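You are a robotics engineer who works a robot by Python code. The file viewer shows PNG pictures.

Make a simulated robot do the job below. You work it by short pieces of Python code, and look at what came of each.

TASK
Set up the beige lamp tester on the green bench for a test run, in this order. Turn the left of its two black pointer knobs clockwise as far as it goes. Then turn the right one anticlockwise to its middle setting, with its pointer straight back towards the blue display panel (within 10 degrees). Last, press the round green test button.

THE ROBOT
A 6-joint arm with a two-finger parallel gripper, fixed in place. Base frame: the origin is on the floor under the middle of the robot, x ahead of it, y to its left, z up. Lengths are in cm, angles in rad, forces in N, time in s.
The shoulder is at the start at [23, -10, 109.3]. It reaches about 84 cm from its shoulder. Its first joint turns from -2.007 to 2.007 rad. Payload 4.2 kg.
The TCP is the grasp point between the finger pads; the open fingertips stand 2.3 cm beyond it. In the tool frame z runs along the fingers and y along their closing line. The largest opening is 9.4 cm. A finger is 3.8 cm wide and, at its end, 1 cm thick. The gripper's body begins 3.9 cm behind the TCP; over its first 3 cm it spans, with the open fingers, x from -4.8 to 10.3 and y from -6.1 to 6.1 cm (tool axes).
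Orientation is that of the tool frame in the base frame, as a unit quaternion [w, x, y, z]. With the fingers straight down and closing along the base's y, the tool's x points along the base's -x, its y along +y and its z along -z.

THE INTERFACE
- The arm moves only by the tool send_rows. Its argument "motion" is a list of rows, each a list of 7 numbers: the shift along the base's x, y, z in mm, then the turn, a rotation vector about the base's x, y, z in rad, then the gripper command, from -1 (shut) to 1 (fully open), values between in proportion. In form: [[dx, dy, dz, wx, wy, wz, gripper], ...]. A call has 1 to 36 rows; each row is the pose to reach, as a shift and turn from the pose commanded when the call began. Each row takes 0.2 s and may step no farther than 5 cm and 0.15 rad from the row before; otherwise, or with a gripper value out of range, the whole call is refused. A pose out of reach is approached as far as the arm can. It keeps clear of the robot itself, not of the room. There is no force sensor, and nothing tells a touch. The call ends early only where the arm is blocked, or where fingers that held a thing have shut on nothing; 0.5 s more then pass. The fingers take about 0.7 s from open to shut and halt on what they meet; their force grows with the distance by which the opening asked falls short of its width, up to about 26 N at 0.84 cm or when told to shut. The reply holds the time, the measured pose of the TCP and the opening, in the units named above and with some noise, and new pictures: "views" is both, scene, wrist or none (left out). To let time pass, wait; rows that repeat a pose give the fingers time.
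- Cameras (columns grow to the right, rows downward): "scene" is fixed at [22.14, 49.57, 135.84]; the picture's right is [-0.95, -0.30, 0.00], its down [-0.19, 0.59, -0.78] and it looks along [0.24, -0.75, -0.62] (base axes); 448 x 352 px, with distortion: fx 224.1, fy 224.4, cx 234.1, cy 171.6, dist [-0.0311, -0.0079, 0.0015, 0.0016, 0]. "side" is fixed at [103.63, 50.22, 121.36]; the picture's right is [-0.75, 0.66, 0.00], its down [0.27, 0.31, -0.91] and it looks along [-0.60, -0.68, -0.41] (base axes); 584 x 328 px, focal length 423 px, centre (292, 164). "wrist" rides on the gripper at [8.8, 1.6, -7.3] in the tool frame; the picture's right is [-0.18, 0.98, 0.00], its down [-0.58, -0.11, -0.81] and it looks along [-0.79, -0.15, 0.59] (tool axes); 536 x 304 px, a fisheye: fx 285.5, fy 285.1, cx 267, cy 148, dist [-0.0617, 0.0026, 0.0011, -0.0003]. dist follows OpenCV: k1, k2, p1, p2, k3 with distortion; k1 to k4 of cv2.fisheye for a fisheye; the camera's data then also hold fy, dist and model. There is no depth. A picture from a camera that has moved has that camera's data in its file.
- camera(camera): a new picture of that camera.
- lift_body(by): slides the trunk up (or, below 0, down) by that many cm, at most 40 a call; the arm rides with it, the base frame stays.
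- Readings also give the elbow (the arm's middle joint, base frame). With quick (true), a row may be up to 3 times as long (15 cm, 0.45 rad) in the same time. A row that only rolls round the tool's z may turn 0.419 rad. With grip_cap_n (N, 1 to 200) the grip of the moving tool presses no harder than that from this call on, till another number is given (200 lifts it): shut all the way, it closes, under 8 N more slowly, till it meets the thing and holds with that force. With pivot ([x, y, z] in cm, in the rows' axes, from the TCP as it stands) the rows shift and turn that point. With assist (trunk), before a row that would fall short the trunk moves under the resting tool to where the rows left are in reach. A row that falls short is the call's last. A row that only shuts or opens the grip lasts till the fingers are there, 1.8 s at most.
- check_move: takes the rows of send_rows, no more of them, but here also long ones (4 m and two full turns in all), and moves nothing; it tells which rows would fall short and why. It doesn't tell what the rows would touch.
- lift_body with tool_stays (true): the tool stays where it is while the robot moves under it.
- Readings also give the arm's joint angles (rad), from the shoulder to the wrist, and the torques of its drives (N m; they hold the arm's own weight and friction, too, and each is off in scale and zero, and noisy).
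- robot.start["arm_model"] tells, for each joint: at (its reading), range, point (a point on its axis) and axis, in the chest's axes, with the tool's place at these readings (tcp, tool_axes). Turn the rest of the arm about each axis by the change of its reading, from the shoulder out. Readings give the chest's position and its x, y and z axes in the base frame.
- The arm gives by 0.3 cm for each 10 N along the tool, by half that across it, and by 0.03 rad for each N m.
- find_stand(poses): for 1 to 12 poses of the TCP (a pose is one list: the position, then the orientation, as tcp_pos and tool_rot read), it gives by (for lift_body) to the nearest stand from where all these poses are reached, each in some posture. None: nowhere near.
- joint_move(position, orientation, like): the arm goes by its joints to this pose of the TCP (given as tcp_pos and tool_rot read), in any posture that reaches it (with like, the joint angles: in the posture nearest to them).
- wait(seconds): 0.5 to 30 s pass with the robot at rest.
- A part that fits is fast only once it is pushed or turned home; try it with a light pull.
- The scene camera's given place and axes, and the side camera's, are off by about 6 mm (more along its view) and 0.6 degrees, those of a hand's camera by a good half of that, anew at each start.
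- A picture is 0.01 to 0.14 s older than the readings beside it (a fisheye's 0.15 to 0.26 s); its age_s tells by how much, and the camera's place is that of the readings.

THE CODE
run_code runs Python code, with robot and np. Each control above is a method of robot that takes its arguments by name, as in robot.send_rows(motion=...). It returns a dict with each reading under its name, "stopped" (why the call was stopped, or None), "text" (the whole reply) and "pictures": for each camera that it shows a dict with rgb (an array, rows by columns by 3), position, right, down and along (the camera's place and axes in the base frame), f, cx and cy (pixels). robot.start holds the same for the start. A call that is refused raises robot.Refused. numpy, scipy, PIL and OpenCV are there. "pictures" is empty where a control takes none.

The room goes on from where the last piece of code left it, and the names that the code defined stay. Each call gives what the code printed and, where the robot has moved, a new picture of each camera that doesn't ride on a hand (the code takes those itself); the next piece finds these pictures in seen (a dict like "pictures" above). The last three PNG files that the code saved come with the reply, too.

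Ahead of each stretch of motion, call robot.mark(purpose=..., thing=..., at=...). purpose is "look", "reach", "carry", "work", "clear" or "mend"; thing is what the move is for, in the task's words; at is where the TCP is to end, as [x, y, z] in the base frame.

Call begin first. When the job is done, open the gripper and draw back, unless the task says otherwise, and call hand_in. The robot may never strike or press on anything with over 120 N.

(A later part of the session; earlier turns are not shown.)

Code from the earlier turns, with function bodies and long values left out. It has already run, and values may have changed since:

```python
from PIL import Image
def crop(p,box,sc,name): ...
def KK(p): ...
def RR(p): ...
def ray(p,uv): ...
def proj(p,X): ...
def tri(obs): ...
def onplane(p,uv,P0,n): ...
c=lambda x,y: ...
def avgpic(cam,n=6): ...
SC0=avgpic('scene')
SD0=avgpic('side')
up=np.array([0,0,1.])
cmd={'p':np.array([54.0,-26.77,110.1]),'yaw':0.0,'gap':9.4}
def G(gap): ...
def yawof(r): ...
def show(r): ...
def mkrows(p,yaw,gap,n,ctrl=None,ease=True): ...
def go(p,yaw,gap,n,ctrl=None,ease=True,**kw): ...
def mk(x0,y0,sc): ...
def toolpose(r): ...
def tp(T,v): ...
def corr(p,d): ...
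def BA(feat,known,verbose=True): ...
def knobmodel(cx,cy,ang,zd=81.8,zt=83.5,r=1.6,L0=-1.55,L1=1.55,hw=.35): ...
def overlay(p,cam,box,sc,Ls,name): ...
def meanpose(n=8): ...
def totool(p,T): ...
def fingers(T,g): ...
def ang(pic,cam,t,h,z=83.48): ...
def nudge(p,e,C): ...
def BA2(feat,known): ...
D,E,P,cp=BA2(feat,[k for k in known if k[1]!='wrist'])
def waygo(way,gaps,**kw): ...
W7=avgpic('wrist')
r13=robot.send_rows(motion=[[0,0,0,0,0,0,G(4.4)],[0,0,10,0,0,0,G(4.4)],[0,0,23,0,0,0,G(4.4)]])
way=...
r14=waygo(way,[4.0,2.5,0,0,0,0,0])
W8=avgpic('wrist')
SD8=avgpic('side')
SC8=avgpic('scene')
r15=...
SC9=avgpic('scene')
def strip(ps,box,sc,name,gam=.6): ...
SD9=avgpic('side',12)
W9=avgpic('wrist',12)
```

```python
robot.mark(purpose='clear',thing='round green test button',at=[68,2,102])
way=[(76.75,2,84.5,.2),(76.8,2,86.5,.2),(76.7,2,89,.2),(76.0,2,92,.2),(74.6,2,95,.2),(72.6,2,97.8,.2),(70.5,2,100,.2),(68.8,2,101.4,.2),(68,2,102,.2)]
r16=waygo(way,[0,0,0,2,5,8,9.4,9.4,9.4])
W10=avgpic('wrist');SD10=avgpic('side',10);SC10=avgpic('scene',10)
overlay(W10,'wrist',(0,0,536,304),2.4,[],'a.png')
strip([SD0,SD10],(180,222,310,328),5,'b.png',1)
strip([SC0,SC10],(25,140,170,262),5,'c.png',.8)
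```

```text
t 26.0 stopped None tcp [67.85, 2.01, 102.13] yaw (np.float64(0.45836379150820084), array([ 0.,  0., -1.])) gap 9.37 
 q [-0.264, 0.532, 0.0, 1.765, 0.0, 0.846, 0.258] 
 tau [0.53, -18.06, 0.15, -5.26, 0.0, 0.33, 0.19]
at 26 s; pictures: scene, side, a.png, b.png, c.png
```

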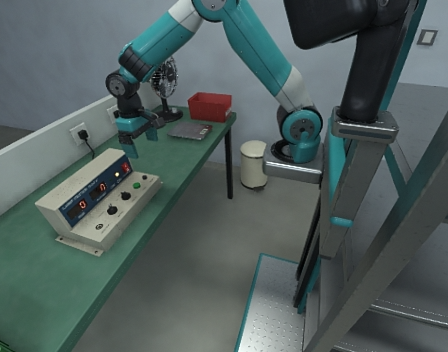

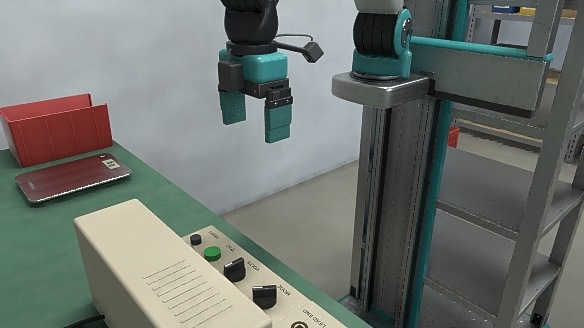

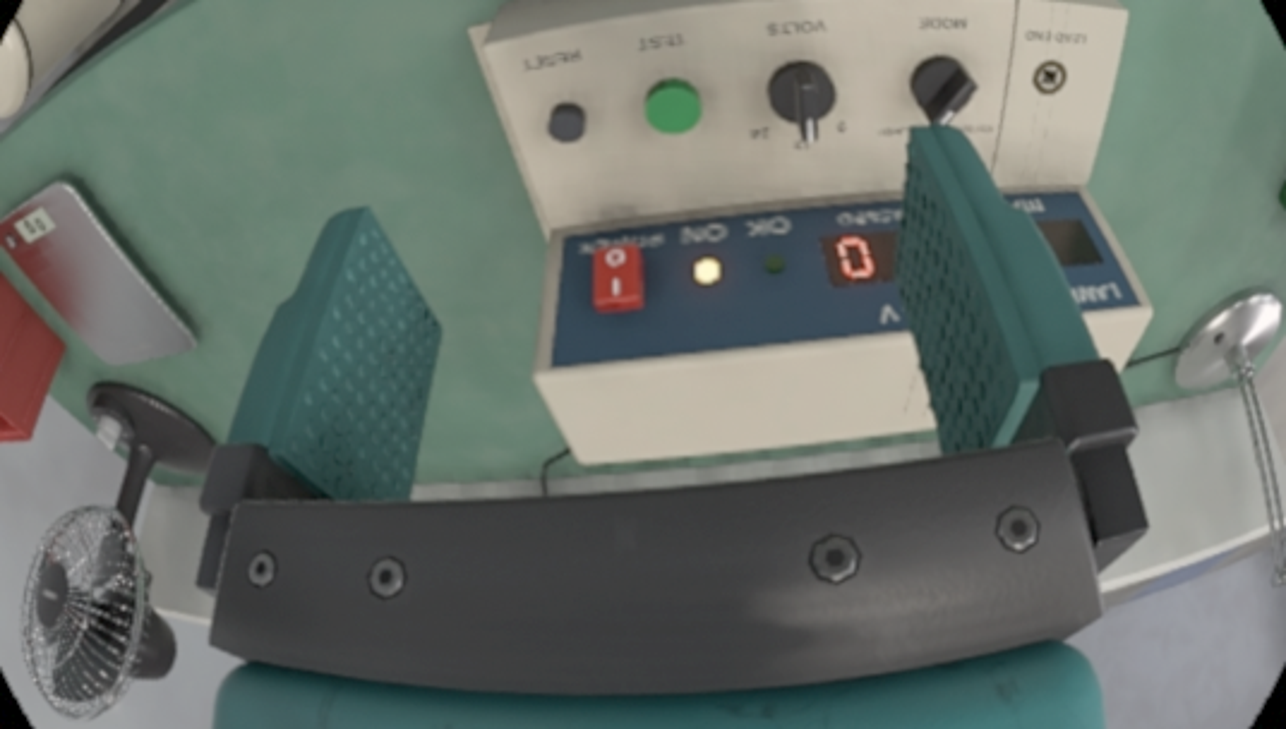

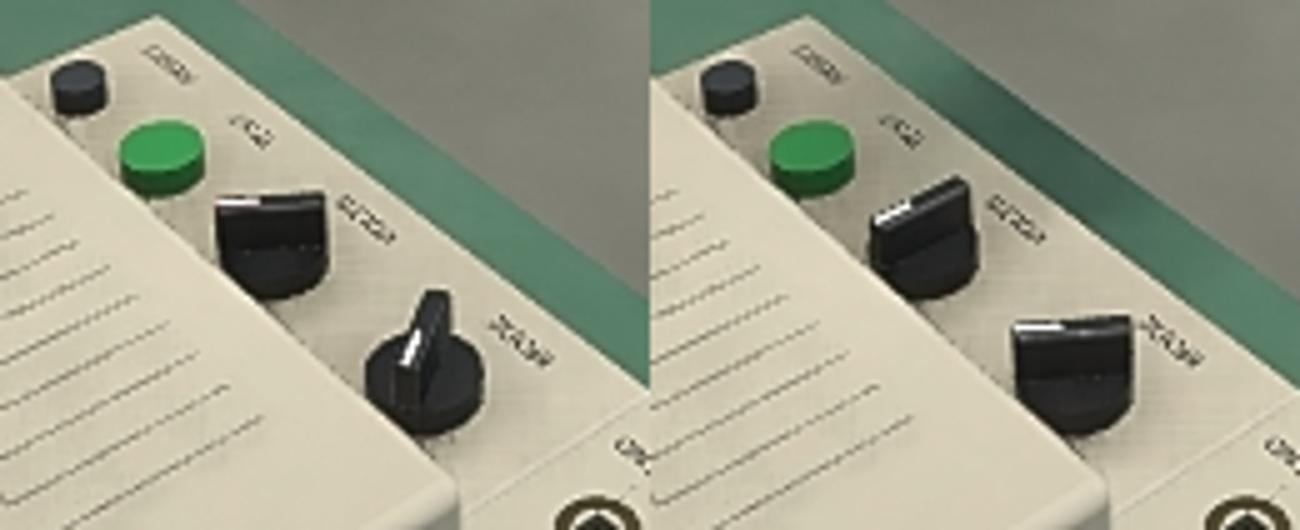

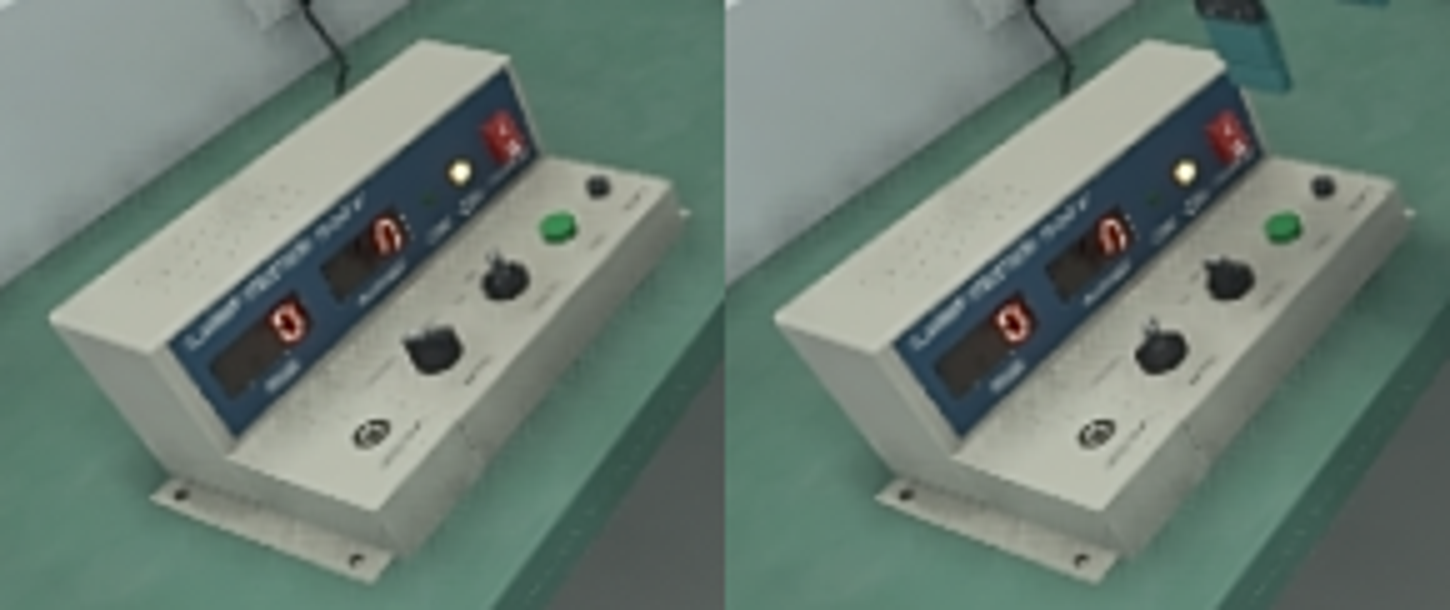

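```python
e=mk(180,222,5)
ang(SD10,'side',e(962-650,182),e(875-650,223))
ang(SD10,'side',e(1131-650,322),e(1013-650,330))
w=mk(0,0,2.4)
ang(W9,'wrist',w(984,151),w(960,269))
```

```text
[76.941  8.09  83.48 ] 2.92 -1.7
[76.91 15.06 83.48] 3.09 -35.8
[76.893  8.081 83.48 ] 3.0 0.7
at 26 s; pictures: none, as the robot has not moved
```

Request:
hand_in()

```text
Handed in.
```

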